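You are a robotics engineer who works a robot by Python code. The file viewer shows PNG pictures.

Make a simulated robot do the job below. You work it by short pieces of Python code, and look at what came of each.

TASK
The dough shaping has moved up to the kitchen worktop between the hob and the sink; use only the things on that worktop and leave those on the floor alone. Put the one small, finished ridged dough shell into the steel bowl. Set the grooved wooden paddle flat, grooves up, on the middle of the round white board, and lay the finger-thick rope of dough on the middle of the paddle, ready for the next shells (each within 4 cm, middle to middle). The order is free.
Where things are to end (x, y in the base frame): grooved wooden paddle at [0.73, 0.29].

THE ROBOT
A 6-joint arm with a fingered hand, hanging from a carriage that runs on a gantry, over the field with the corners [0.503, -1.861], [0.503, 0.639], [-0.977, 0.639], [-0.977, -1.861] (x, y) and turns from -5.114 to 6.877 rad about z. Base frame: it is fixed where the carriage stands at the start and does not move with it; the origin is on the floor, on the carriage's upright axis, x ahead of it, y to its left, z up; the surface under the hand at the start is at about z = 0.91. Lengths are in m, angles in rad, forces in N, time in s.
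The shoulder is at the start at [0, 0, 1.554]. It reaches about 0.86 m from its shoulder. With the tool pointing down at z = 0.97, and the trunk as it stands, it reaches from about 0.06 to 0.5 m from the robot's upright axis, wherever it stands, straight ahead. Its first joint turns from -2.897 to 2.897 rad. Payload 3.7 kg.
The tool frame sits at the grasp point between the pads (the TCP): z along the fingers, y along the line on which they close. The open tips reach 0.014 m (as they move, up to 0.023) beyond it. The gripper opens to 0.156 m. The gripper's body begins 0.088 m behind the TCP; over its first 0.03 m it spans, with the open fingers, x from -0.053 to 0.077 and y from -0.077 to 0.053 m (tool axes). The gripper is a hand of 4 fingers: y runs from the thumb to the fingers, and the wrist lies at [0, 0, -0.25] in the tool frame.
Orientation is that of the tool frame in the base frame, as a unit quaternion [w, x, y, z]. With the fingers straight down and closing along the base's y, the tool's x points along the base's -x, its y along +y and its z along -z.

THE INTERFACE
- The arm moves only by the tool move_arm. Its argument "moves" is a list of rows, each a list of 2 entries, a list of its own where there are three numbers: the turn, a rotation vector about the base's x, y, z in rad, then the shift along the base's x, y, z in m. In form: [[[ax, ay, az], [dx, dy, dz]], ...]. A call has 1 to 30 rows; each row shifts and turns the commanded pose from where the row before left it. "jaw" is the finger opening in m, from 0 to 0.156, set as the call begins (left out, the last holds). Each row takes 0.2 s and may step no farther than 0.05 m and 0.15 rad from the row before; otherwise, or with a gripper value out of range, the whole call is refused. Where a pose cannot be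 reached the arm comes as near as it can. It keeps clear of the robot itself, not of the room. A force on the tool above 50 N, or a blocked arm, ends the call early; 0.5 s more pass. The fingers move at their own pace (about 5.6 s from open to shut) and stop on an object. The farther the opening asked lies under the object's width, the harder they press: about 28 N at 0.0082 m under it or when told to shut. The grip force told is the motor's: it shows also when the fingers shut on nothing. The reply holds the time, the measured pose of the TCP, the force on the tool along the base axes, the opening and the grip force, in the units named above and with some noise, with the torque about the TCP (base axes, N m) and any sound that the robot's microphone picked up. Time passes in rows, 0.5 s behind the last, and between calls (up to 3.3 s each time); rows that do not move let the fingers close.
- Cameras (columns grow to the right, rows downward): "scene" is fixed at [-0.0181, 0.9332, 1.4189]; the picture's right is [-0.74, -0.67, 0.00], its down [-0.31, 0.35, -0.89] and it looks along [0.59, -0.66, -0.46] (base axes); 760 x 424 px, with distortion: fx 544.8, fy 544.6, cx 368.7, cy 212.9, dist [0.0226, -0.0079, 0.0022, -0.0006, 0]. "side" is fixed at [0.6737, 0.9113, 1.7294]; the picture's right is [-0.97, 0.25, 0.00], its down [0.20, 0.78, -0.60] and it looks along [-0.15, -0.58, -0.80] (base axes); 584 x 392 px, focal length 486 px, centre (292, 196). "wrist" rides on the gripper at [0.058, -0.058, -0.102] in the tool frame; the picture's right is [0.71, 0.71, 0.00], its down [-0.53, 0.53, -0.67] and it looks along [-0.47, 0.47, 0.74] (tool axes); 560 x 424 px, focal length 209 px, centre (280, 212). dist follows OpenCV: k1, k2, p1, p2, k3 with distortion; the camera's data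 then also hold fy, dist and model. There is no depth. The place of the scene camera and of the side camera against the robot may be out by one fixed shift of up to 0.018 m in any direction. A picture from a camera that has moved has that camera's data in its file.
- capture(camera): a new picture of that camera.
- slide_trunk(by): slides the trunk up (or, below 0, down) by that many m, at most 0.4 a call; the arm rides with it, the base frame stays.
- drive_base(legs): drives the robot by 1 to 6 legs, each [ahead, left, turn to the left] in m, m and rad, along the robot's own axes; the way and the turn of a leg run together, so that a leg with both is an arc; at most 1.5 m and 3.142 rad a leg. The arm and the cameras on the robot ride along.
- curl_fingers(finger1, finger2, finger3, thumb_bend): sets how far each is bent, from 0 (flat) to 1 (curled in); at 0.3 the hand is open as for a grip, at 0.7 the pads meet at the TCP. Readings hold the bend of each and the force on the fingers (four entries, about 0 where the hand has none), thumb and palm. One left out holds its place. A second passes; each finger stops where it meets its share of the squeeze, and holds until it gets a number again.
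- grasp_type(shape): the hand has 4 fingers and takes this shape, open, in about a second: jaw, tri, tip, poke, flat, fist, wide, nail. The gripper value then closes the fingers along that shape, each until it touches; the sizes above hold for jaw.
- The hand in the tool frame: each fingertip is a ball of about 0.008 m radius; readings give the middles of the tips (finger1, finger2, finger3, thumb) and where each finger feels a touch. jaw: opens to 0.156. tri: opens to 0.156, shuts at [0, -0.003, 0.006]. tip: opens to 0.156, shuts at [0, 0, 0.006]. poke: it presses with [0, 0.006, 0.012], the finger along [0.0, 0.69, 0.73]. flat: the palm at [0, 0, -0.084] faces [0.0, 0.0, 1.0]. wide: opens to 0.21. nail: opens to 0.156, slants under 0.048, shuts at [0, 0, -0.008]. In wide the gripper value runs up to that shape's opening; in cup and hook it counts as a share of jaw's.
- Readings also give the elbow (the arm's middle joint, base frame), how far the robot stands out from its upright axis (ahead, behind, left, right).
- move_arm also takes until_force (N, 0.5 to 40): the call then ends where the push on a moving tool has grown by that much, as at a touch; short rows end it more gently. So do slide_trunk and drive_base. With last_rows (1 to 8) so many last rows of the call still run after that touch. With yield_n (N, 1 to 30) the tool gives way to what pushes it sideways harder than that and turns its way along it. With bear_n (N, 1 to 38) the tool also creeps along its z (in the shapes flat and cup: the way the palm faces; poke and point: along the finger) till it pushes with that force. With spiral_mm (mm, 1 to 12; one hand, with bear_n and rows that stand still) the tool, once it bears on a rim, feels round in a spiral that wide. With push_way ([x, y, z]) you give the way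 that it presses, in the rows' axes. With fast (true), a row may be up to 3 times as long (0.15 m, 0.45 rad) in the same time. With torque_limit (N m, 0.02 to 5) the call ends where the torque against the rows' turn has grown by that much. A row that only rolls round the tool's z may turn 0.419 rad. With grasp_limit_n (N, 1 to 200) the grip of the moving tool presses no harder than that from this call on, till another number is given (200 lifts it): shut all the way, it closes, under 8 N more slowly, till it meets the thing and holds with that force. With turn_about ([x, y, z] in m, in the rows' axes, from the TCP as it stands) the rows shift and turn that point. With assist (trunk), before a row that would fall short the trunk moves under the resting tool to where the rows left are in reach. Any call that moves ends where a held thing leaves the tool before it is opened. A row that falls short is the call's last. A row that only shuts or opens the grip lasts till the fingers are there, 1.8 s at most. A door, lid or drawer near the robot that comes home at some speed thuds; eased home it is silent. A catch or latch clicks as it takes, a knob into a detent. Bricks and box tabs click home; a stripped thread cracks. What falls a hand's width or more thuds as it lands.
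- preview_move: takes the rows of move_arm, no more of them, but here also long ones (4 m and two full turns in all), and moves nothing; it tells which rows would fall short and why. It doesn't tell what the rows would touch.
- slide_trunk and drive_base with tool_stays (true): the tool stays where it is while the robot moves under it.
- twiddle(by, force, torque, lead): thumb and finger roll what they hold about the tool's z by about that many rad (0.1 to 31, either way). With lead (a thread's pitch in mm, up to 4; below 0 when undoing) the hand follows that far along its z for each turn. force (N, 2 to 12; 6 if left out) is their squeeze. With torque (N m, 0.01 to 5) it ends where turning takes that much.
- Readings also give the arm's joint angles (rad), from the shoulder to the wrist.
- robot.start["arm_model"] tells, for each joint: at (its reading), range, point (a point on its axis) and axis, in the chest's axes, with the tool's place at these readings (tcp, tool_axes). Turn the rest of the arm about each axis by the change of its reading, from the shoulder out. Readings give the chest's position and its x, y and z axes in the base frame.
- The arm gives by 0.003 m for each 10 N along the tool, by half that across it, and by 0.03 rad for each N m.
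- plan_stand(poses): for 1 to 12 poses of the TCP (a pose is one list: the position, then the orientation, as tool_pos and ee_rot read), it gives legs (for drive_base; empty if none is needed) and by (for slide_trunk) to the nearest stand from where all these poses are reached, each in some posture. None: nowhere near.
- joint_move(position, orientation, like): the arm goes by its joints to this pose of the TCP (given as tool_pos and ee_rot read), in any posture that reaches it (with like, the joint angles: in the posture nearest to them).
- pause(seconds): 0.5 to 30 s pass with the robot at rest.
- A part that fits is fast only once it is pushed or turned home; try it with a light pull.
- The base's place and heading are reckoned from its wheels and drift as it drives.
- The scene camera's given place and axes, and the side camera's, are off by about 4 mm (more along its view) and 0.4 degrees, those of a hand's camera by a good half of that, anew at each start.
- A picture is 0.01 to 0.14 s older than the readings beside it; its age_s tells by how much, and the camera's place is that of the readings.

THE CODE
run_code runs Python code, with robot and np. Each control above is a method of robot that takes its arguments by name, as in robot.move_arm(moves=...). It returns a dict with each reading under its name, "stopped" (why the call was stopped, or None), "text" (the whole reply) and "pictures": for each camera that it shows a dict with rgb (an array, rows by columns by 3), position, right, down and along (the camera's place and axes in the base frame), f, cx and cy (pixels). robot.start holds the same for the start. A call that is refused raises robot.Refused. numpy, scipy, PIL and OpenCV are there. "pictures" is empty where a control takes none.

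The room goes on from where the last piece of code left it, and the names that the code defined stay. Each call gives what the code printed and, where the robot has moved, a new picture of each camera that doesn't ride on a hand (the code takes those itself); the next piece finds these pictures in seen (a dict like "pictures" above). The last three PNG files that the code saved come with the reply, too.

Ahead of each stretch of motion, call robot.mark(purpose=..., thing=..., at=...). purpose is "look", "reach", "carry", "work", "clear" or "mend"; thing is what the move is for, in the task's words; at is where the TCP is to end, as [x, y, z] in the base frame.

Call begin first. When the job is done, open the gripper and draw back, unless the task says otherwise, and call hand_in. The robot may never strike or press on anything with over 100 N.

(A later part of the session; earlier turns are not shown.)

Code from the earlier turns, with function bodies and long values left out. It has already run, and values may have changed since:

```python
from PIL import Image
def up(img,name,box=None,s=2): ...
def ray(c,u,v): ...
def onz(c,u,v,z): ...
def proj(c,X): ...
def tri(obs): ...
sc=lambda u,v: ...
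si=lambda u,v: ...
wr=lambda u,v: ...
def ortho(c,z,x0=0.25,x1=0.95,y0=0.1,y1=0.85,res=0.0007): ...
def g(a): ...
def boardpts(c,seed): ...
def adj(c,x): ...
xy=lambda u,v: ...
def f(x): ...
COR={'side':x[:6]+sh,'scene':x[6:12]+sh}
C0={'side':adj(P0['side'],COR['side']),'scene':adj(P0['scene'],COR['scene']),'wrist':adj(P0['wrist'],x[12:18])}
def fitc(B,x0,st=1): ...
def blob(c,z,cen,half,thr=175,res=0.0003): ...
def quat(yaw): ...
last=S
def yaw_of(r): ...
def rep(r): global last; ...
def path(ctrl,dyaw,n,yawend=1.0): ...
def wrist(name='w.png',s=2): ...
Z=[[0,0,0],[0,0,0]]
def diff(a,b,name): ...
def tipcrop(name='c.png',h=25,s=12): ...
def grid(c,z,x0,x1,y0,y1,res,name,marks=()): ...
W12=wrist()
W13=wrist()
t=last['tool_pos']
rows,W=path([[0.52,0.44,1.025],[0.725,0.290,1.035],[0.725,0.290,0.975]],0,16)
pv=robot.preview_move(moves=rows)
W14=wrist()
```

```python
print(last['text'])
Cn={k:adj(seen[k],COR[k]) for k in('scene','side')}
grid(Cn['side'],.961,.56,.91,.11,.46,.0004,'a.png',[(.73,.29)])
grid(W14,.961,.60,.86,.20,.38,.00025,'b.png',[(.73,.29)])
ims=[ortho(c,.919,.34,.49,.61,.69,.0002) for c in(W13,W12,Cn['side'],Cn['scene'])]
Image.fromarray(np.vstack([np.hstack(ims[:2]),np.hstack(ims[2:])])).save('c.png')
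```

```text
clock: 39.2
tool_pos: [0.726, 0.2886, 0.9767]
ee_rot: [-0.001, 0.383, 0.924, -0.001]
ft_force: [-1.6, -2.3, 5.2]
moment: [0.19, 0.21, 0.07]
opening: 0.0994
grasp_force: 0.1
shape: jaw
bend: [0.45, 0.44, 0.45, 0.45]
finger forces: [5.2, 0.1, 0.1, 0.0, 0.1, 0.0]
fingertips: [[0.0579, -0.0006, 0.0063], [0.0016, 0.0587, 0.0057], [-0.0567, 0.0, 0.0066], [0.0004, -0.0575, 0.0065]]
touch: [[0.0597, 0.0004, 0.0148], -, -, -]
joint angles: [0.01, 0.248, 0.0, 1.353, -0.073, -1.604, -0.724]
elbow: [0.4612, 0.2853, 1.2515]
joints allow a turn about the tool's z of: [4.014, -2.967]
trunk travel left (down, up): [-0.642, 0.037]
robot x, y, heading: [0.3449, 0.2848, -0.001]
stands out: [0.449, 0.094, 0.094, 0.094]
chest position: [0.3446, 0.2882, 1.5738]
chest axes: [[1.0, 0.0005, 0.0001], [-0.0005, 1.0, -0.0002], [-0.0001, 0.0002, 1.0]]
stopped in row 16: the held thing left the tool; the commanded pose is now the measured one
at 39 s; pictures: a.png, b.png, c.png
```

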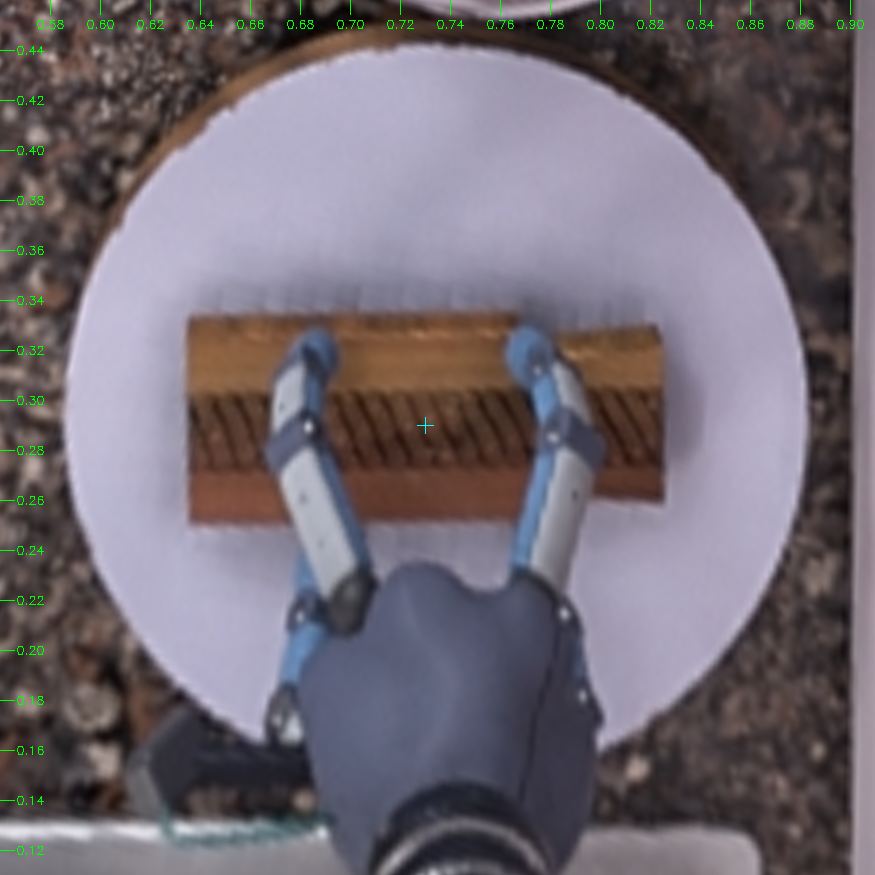

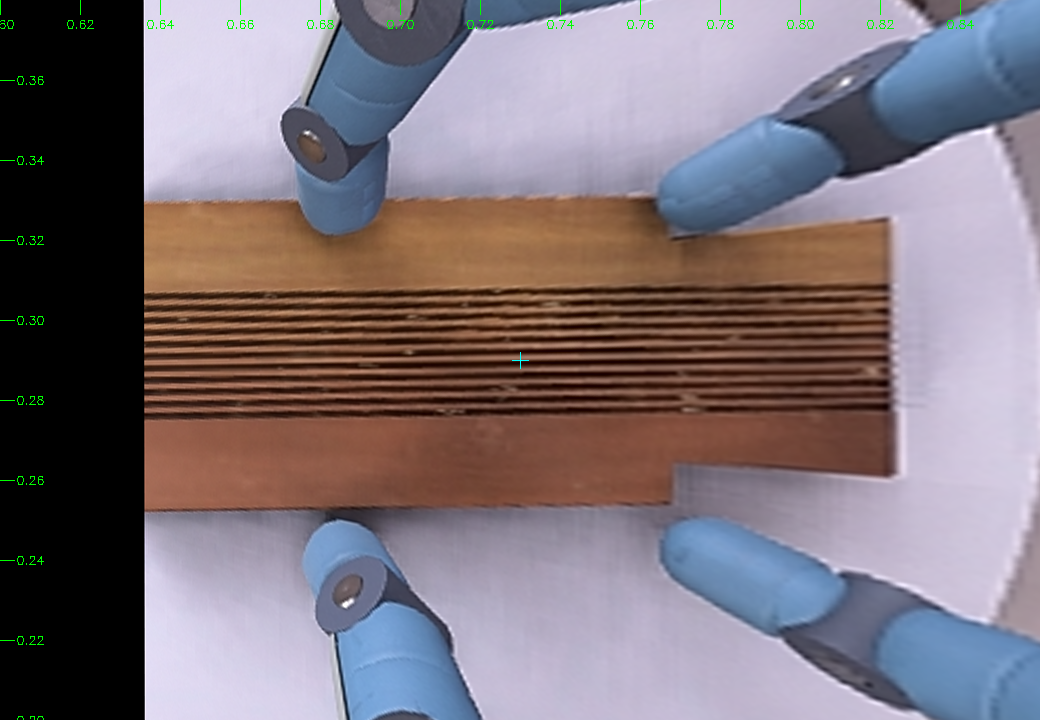

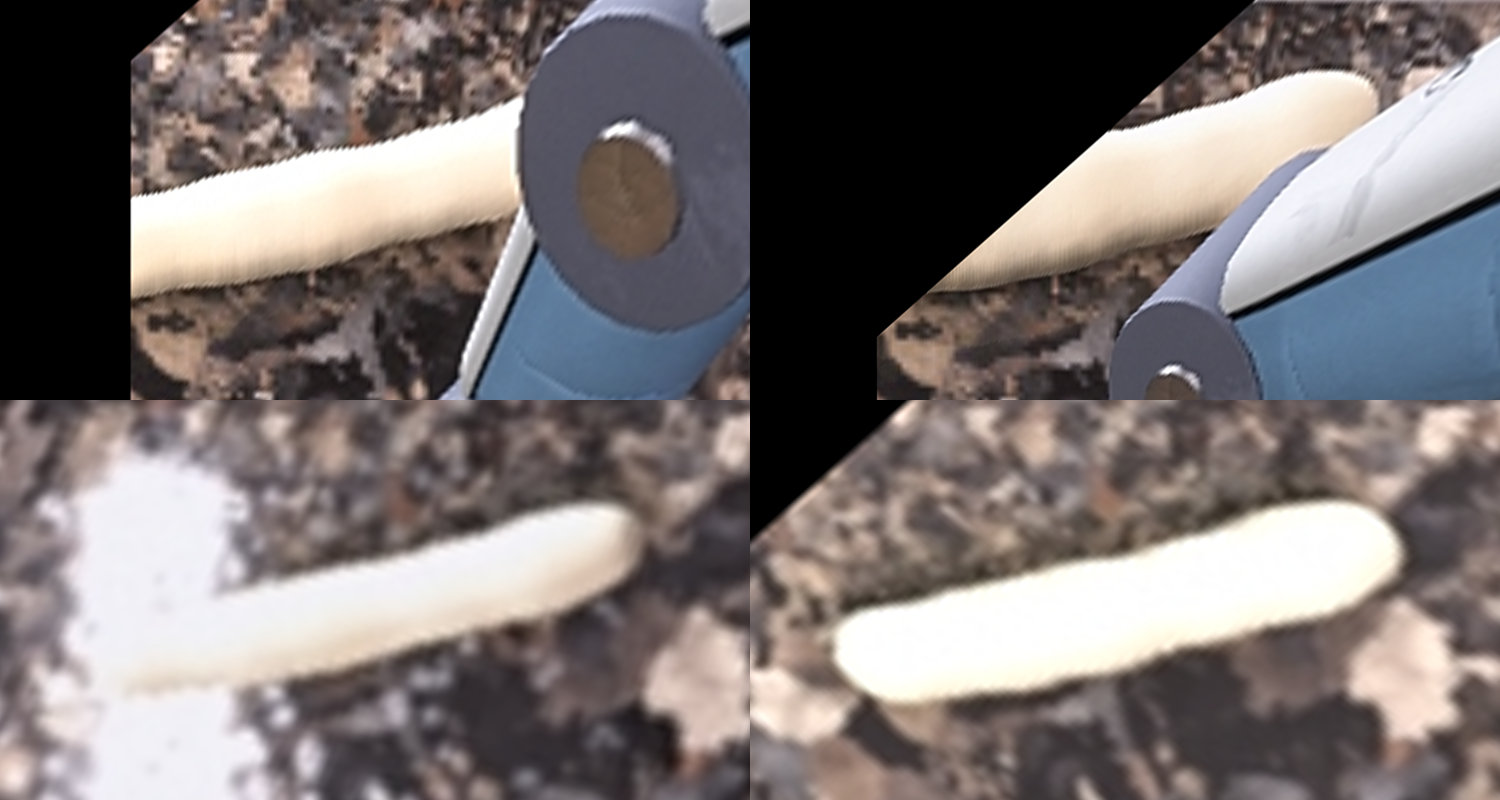

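```python
robot.mark(purpose='reach',thing='rope of dough',at=[0.412,0.651,0.926])
rows,W=path([[0.726,0.289,1.03],[0.57,0.47,1.04],[0.412,0.651,1.025],[0.412,0.651,0.968]],np.radians(-32)-yaw_of(last),20)
pv=robot.preview_move(moves=rows);print(pv['text'])
if 'every row' in pv['text']:
    rep(robot.move_arm(moves=rows,jaw=0.055))
    W15=wrist()
    grid(W15,.919,.34,.49,.60,.70,.00015,'g.png',[last['tool_pos']])
```

```text
every row is in reach
fingertips at the last pose, as now bent (base frame): [[0.362, 0.681, 0.962], [0.442, 0.702, 0.962], [0.46, 0.621, 0.962], [0.381, 0.602, 0.962]]
stopped: None t 43.6 pos [0.412, 0.6515, 0.9684] yaw -32.2 [0.0, 0.277, 0.961, -0.002] F [1.3, -0.1, 0.2] M [0.02, 0.0, -0.01] open 0.0545 grip 0.0
  ff [0.0, 0.0, 0.0, 0.0, 0.1, 0.0] tips [[0.0349, -0.0001, 0.0061], [0.0005, 0.0351, 0.0061], [-0.0352, -0.0004, 0.0051], [0.0001, -0.0349, 0.0056]] q [-1.384, 0.211, 0.0, 1.374, -0.01, -1.59, 0.386] base [0.3449, 0.2848, -0.001] chest [0.3446, 0.2884, 1.5738]
  extra {"joints allow a turn about the tool's z of": [3.142, -4.014]}
at 44 s; pictures: scene, side, w.png, g.png
```

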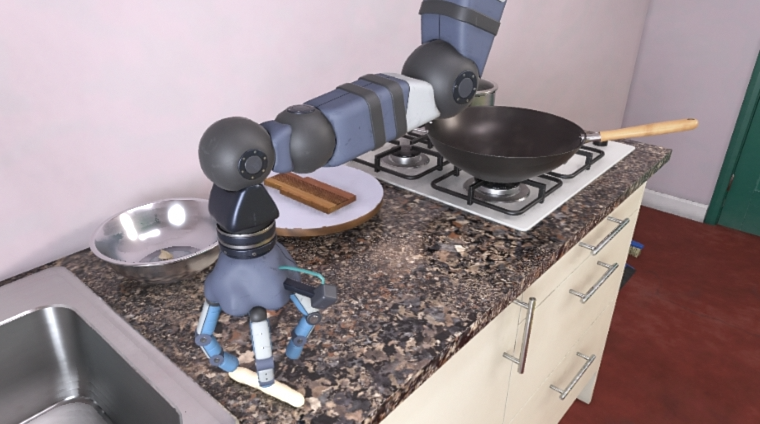

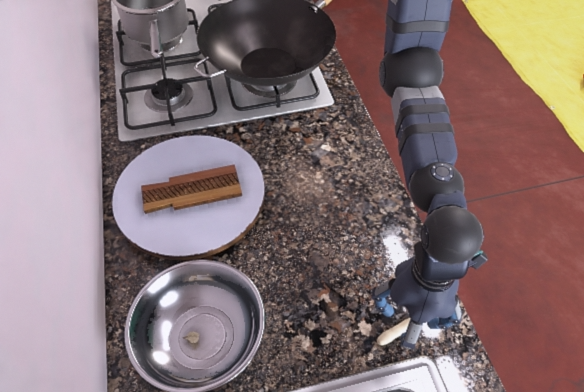

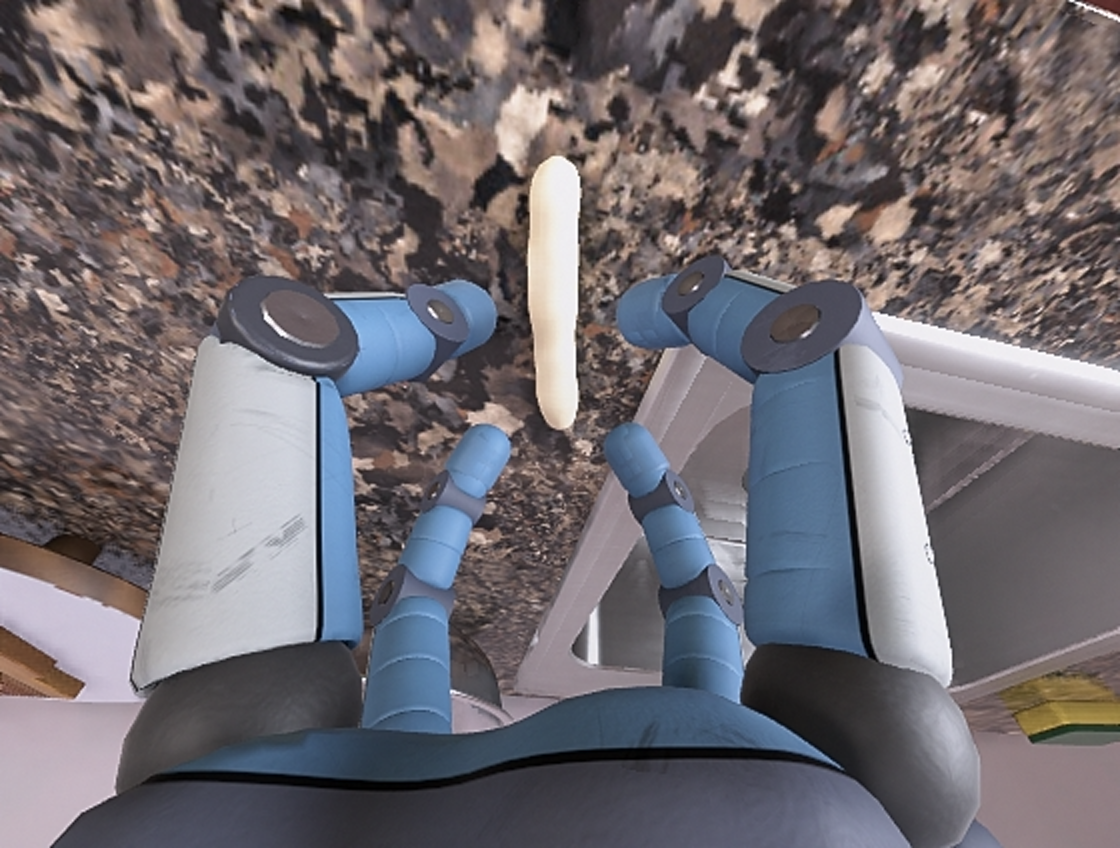

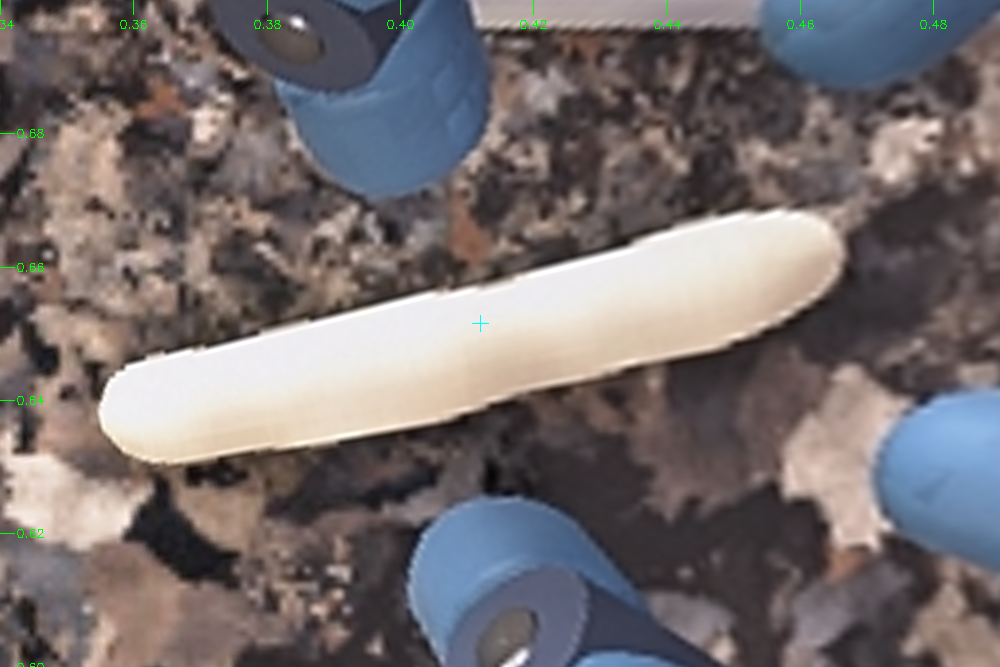

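```python
rows,W=path([[0.4105,0.649,0.95],[0.4105,0.649,0.9275]],np.radians(-32)-yaw_of(last),8)
rows+= [[[0,0,0],[0,0,-0.001]]]*5
rep(robot.move_arm(moves=rows,jaw=0.044,until_force=2.5))
W16=robot.capture(camera='wrist')['pictures']['wrist']
up(W16['rgb'],'wz.png',(200,80,360,270),6)
```

```text
stopped: stopped in row 13: the force on the tool changed by as much as was asked; the commanded pose now lies on the row's line, as far along as the tool got t 47.0 pos [0.4092, 0.6501, 0.9259] yaw -31.7 [0.001, 0.273, 0.962, -0.003] F [-0.1, 0.3, 1.0] M [0.03, -0.01, -0.01] open 0.0441 grip 0.1
  ff [0.0, 0.0, 0.9, 0.1, 0.0, 0.0] tips [[0.0294, -0.0001, 0.0061], [-0.0003, 0.0293, 0.0057], [-0.0302, 0.0008, 0.0054], [-0.0004, -0.0299, 0.0065]] q [-1.393, 0.232, 0.0, 1.18, 0.01, -1.419, 0.363] base [0.3449, 0.2848, -0.001] chest [0.3446, 0.2884, 1.5738]
  extra {'touch': [None, None, [-0.0298, 0.0018, 0.0158], None], "joints allow a turn about the tool's z of": [2.618, -3.316], 'stopped in row 13': "the force on the tool changed by as much as was asked; the commanded pose now lies on the row's line, as far along as the tool got"}
at 47 s; pictures: scene, side, wz.png
```

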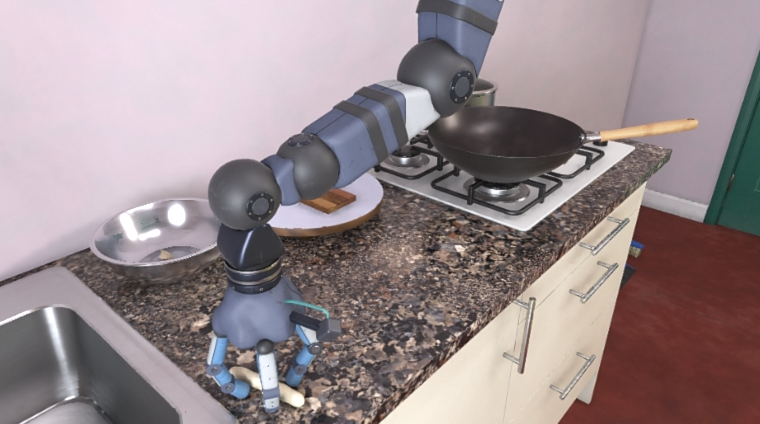

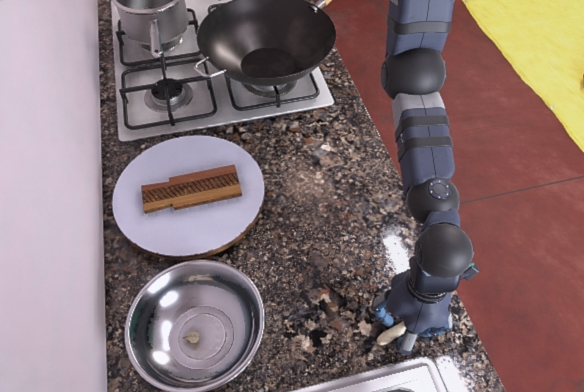

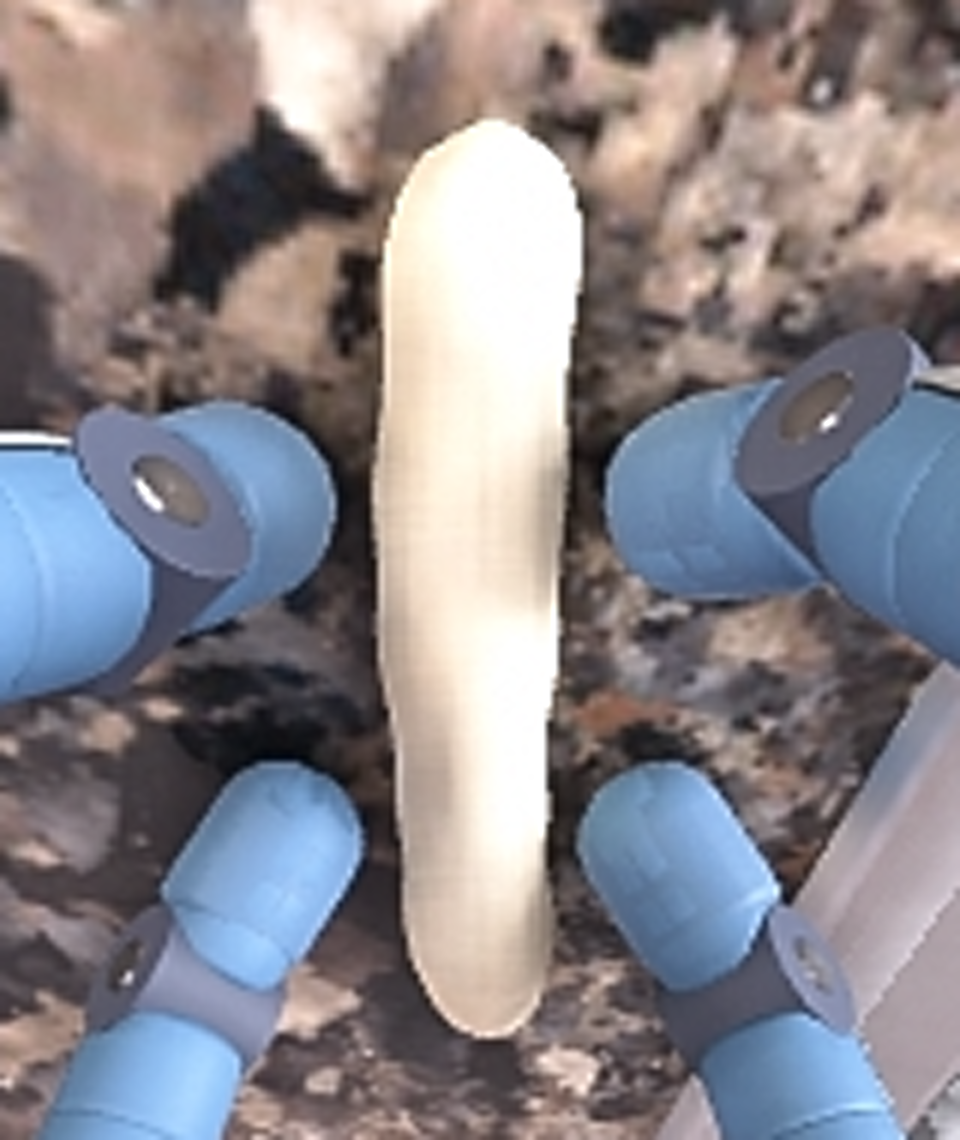

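```python
rep(robot.move_arm(moves=[Z]*2,jaw=0.0275,grasp_limit_n=4))
W17=robot.capture(camera='wrist')['pictures']['wrist']
up(W17['rgb'],'wz.png',(200,80,360,270),6)
```

```text
stopped: None t 48.5 pos [0.4093, 0.65, 0.9256] yaw -31.7 [0.001, 0.273, 0.962, -0.003] F [-0.5, 0.3, 0.5] M [0.01, 0.01, 0.02] open 0.0282 grip 3.0
  ff [0.0, 0.0, 0.0, 0.1, 0.0, 0.0] tips [[0.0185, -0.0002, 0.0049], [-0.0006, 0.0194, 0.0049], [-0.0167, -0.0005, 0.0041], [0.0005, -0.0203, 0.005]] q [-1.391, 0.232, 0.0, 1.18, 0.005, -1.417, 0.367] base [0.3449, 0.2848, -0.001] chest [0.3446, 0.2884, 1.5738]
  extra {'mean force': [-0.05, -0.27, 0.36], "joints allow a turn about the tool's z of": [2.618, -3.316]}
at 49 s; pictures: scene, side, wz.png
```

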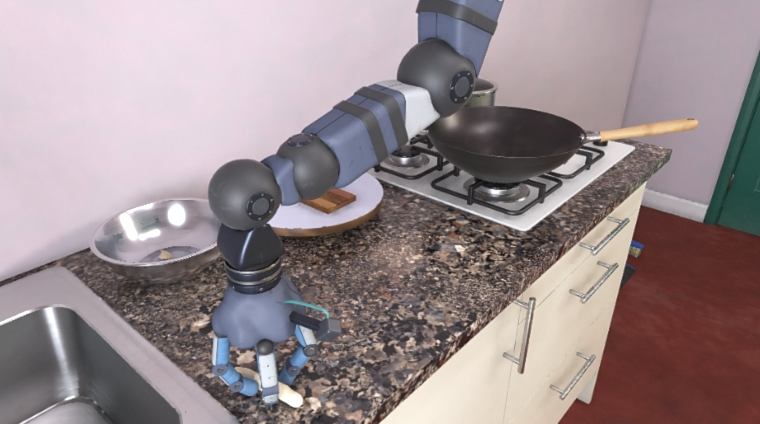

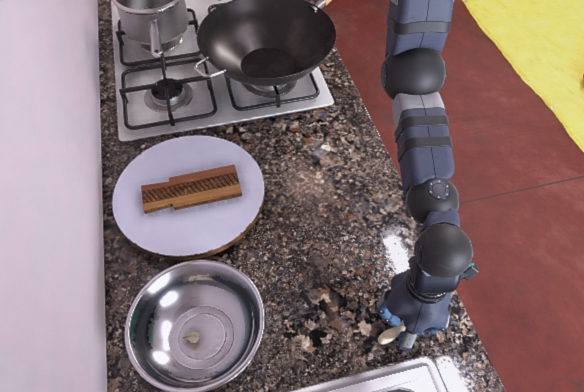

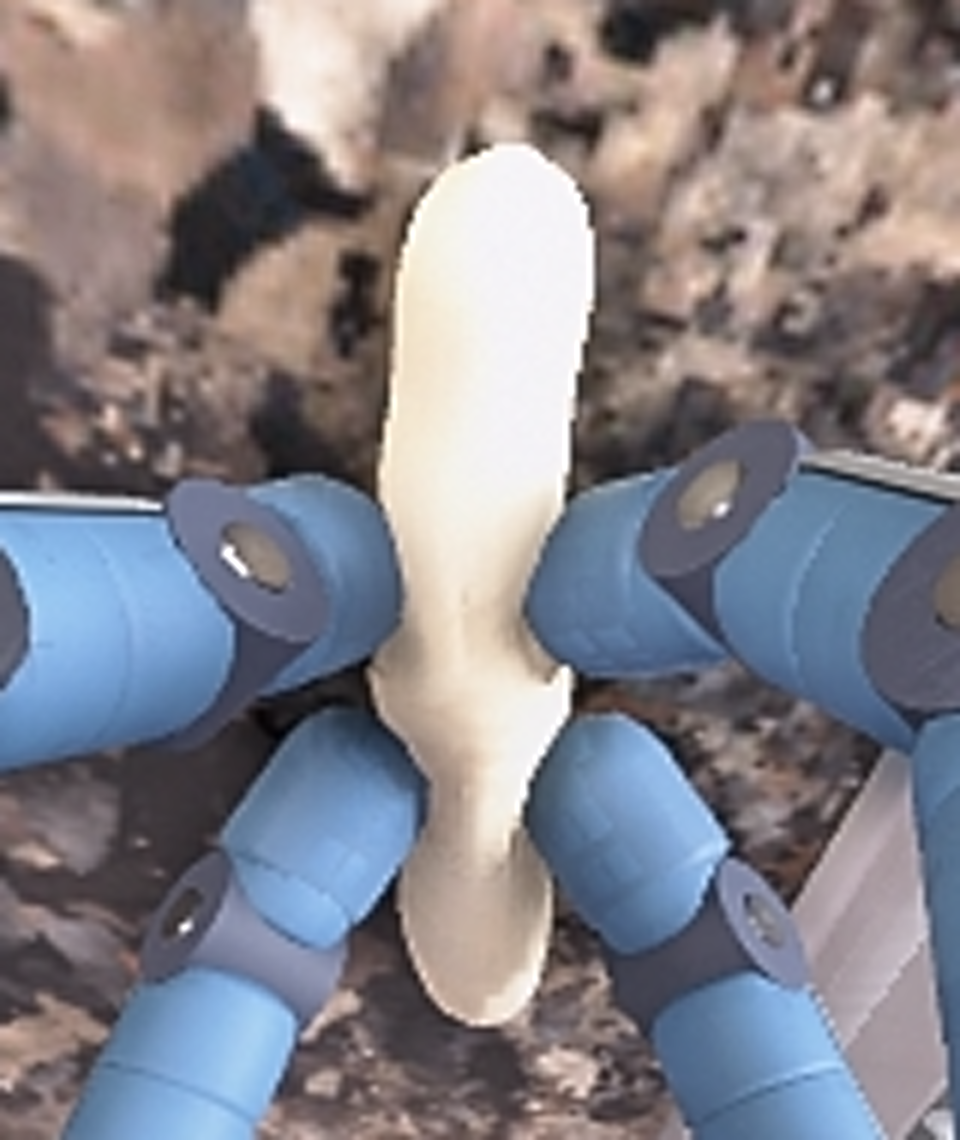

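```python
robot.mark(purpose='carry',thing='rope of dough',at=[0.728,0.292,0.977])
rows,W=path([[0.4093,0.65,0.955]],0,5)
rep(robot.move_arm(moves=rows))
W18=robot.capture(camera='wrist')['pictures']['wrist']
up(W18['rgb'],'wz.png',(200,80,360,270),6)
tipcrop(h=60,s=6)
```

```text
stopped: None t 50.0 pos [0.4091, 0.6485, 0.9539] yaw -31.7 [0.001, 0.273, 0.962, -0.003] F [0.6, 1.4, 0.0] M [-0.03, 0.04, 0.02] open 0.0228 grip 0.6
  ff [0.0, 0.0, 0.0, 0.0, 0.1, 0.0] tips [[0.0186, 0.0, 0.006], [-0.0002, 0.0206, 0.0059], [-0.0189, 0.0005, 0.0058], [0.0, -0.02, 0.006]] q [-1.395, 0.206, 0.0, 1.326, 0.019, -1.539, 0.358] base [0.3449, 0.2848, -0.001] chest [0.3446, 0.2884, 1.5738]
  extra {"joints allow a turn about the tool's z of": [2.793, -3.491]}
at 50 s; pictures: scene, side, wz.png, c.png
```

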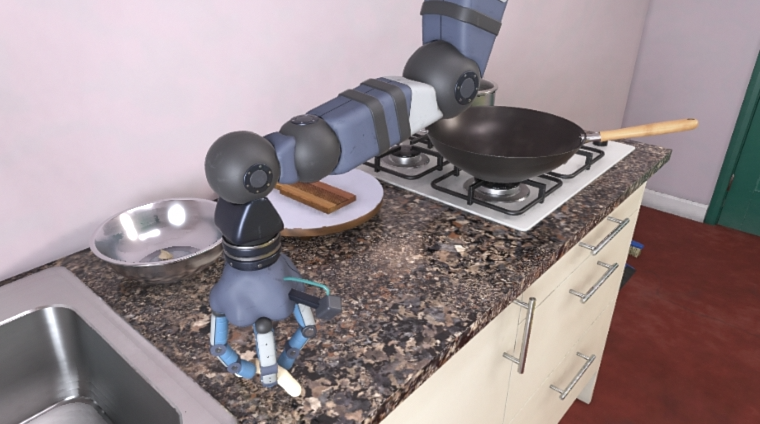

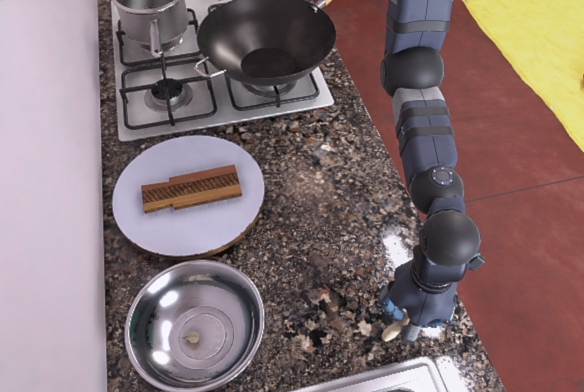

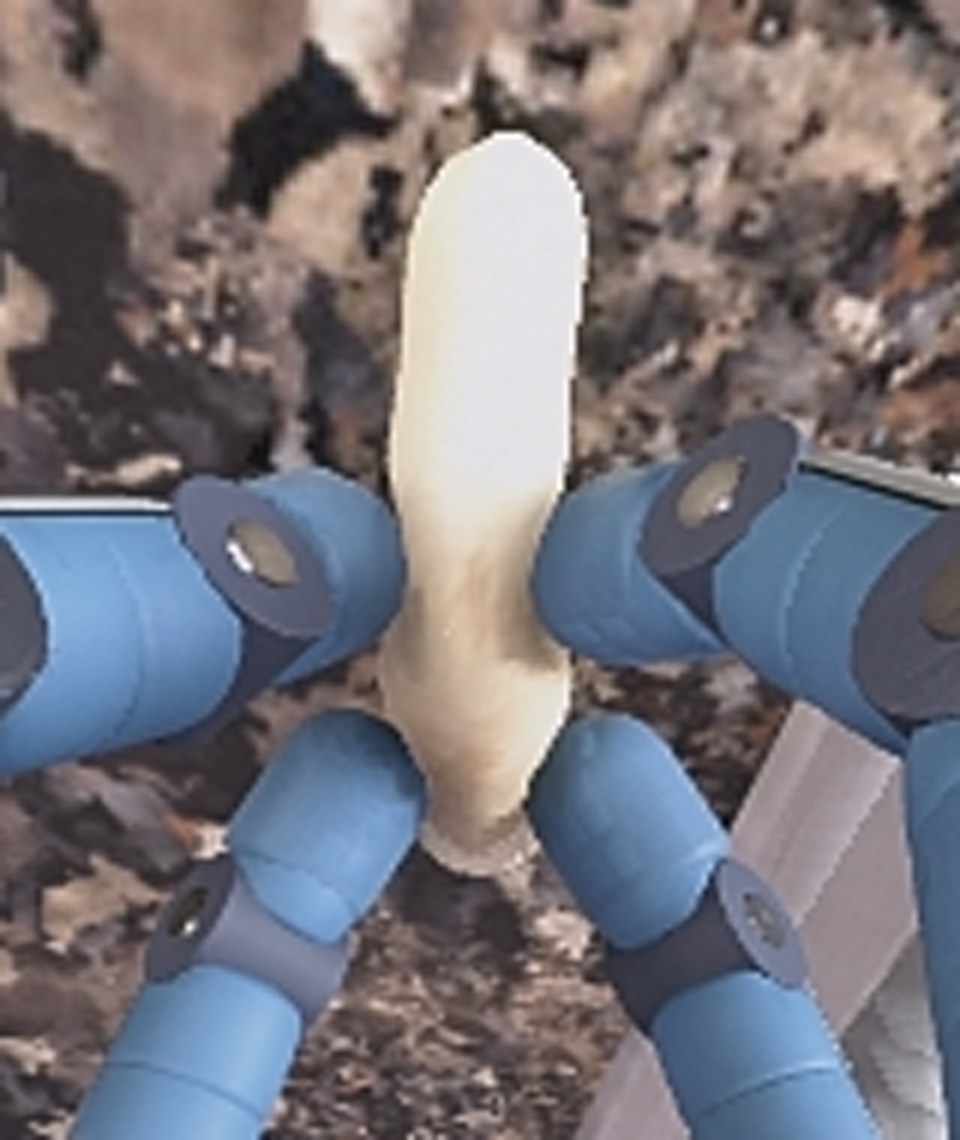

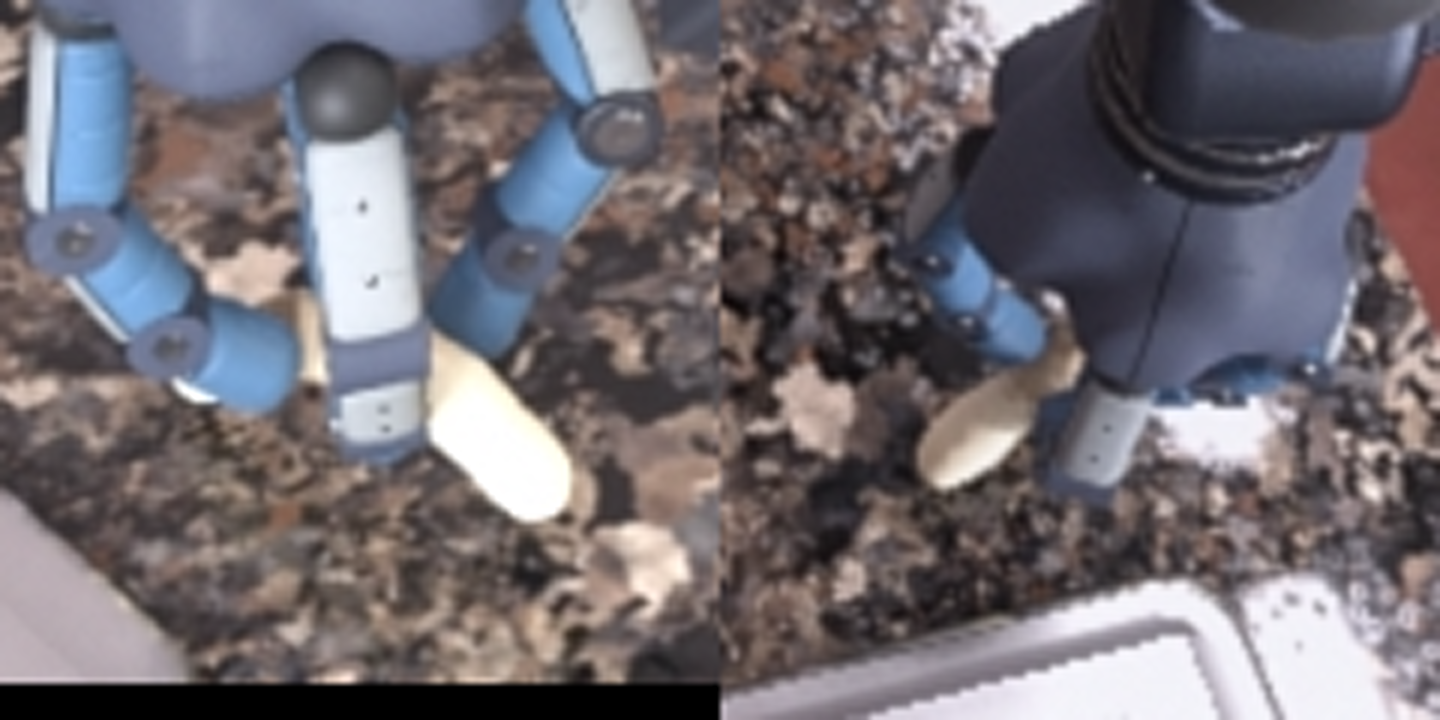

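```python
def croppx(k,U,V,h=60,s=6):
    u,v=proj(C0[k],np.array(last['tool_pos'])-[0,0,.01])[0].astype(int)
    if k=='side':U-=2*h*s
    return (C0[k],u-h+(U+.5)/s-.5,v-h+(V+.5)/s-.5)
wz=lambda c,U,V:(c,200+(U+.5)/6-.5,80+(V+.5)/6-.5)
print('far end centre',tri([croppx('side',948,460),wz(W18,478,825)]))
print('near end centre',tri([croppx('scene',530,478),wz(W18,503,215)]))
print('bulge',tri([croppx('side',1065,355),wz(W18,478,700)]))
up(W18['rgb'],'w.png')
```

```text
far end centre (array([0.4508, 0.6582, 0.9243]), [0.0006, 0.0006])
near end centre (array([0.3661, 0.6409, 0.9369]), [0.0018, 0.0018])
bulge (array([0.4135, 0.647 , 0.9462]), [0.002, 0.002])
at 50 s; pictures: w.png
```

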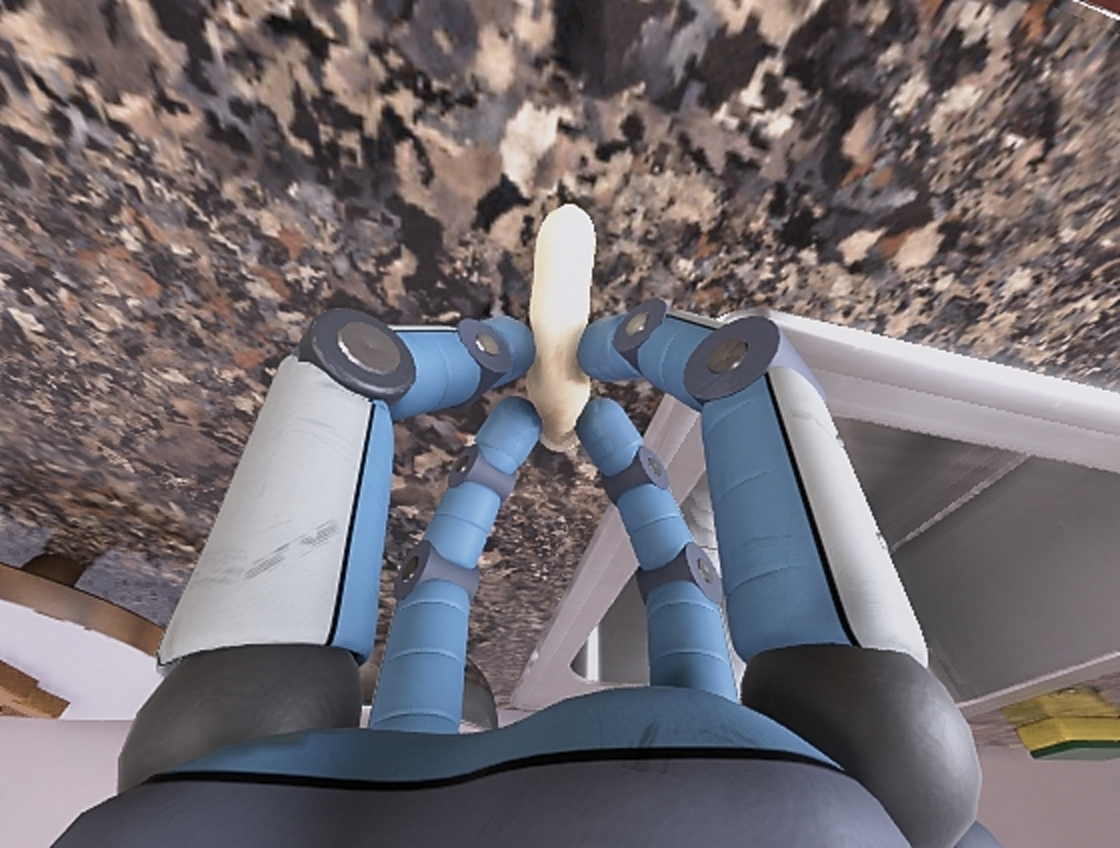

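```python
rows,W=path([[0.43,0.62,0.98],[0.52,0.50,1.0]],np.radians(-5),8)
rep(robot.move_arm(moves=rows))
W19=robot.capture(camera='wrist')['pictures']['wrist']
up(np.hstack([W18['rgb'][80:270,200:360],W19['rgb'][80:270,200:360]]),'wz.png',None,4)
tipcrop(h=60,s=6)
```

```text
stopped: None t 52.1 pos [0.5203, 0.5, 1.0011] yaw -36.5 [-0.001, 0.313, 0.95, 0.0] F [-0.5, 0.5, -0.4] M [0.01, -0.02, -0.02] open 0.0205 grip 0.1
  ff [0.1, 0.0, 0.0, 0.0, 0.0, 0.0] tips [[0.0177, -0.0003, 0.0063], [-0.0002, 0.0184, 0.0061], [-0.0166, 0.0, 0.0057], [0.0003, -0.019, 0.0071]] q [-0.878, -0.077, 0.0, 1.845, 0.01, -1.77, -0.063] base [0.3449, 0.2848, -0.001] chest [0.3445, 0.2884, 1.5738]
  extra {"joints allow a turn about the tool's z of": [2.967, -2.967]}
at 52 s; pictures: scene, side, wz.png, c.png
```

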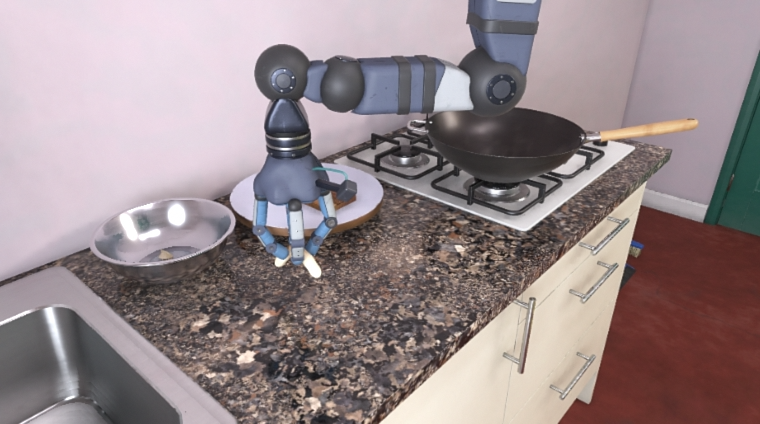

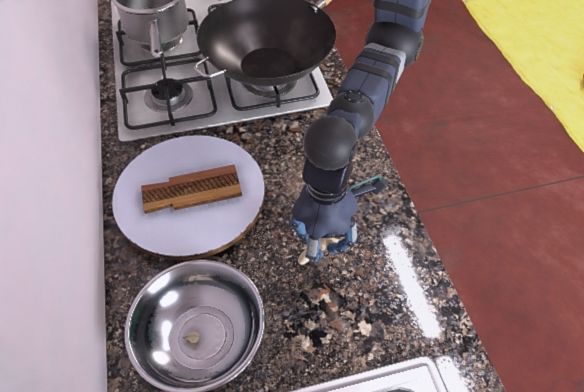

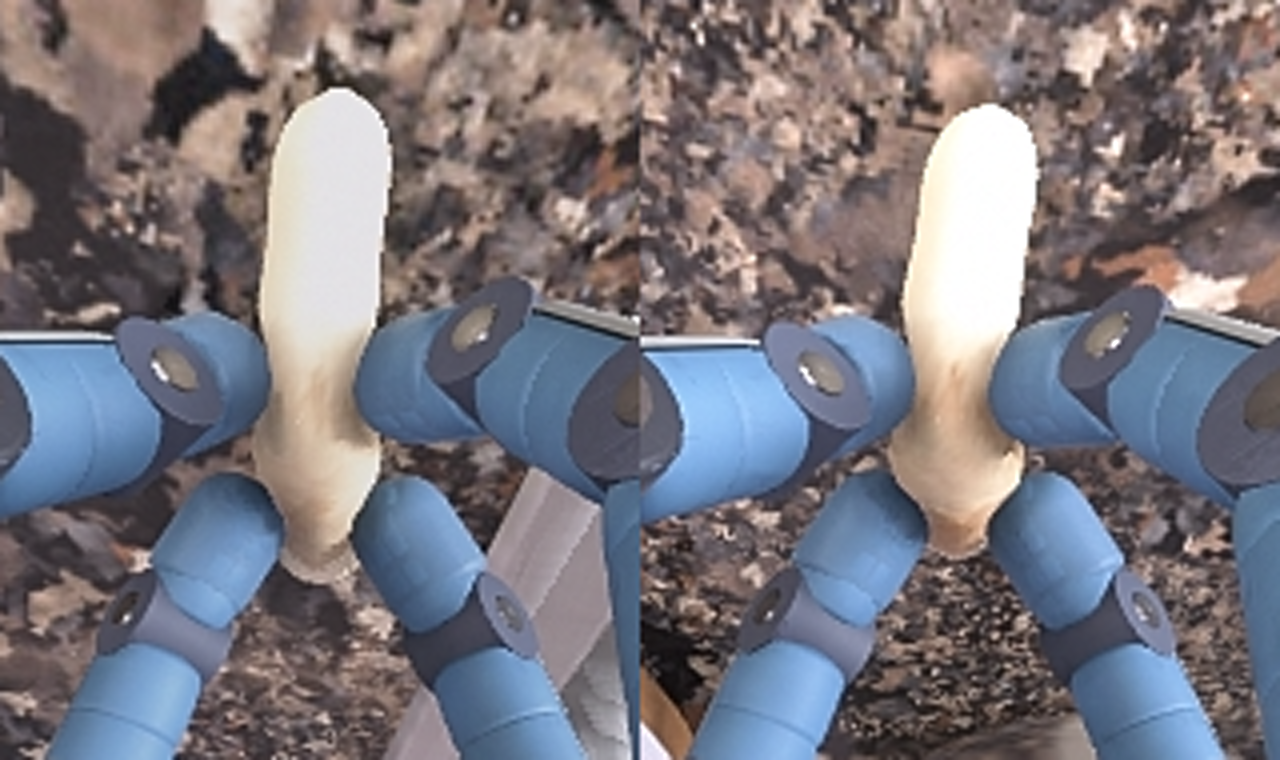

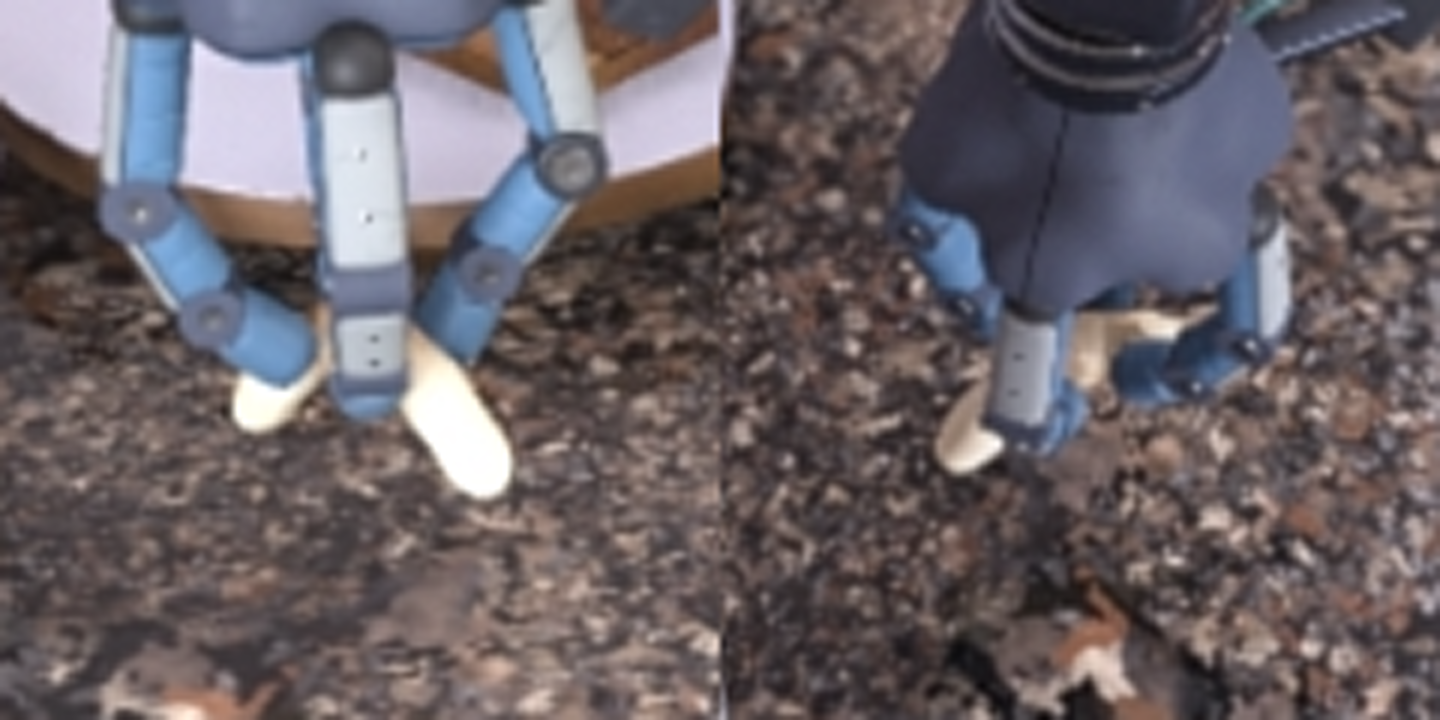

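```python
fe=tri([croppx('side',965,445),croppx('scene',258,405)]);ne=tri([croppx('scene',482,462),(W19,200+(985-640)/4,80+155/4)])
t=np.array(last['tool_pos']);print(fe[0]-t,fe[1],ne[0]-t,ne[1])
ztouch=0.961+0.009+(t[2]-fe[0][2]);print(ztouch)
rows,W=path([[0.56,0.455,1.035],[0.735,0.293,1.05],[0.737,0.293,ztouch+0.004]],np.radians(-44.5)-yaw_of(last),11)
print(W)
rows+=[[[0,0,0],[-0.002,0,-0.005]],[[0,0,0],[-0.004,0,-0.005]],[[0,0,0],[-0.004,0,-0.005]],[[0,0,0],[-0.002,0,-0.005]]]
rep(robot.move_arm(moves=rows))
W20=robot.capture(camera='wrist')['pictures']['wrist']
up(W20['rgb'],'wz.png',(170,40,390,290),4)
tipcrop(h=45,s=8)
```

```text
[ 0.0373  0.0041 -0.0355] [0.0005, 0.0005] [-0.0414 -0.0016 -0.0214] [0.0013, 0.0013]
1.0055258149023332
[[0.5203 0.5    1.0011]
 [0.5246 0.4952 1.0044]
 [0.5375 0.4817 1.0114]
 [0.5578 0.4613 1.0188]
 [0.5837 0.436  1.0254]
 [0.613  0.4078 1.0304]
 [0.6437 0.3787 1.0333]
 [0.6737 0.3507 1.0337]
 [0.7006 0.3258 1.0314]
 [0.7221 0.3061 1.0257]
 [0.7349 0.2946 1.0161]
 [0.737  0.293  1.0095]]
stopped: None t 55.6 pos [0.7255, 0.2937, 0.9898] yaw -44.7 [0.0, 0.38, 0.925, -0.001] F [0.0, -0.2, 0.0] M [-0.06, 0.0, 0.0] open 0.0205 grip 0.1
  ff [0.1, 0.0, 0.1, 0.0, 0.1, 0.1] tips [[0.0177, -0.0003, 0.0063], [-0.0002, 0.0184, 0.0061], [-0.0166, 0.0, 0.0057], [0.0005, -0.0184, 0.0057]] q [-0.014, 0.239, 0.0, 1.414, -0.012, -1.656, -0.763] base [0.3449, 0.2848, -0.001] chest [0.3446, 0.2884, 1.5739]
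  extra {"joints allow a turn about the tool's z of": [3.84, -2.269]}
at 56 s; pictures: scene, side, wz.png, c.png
```

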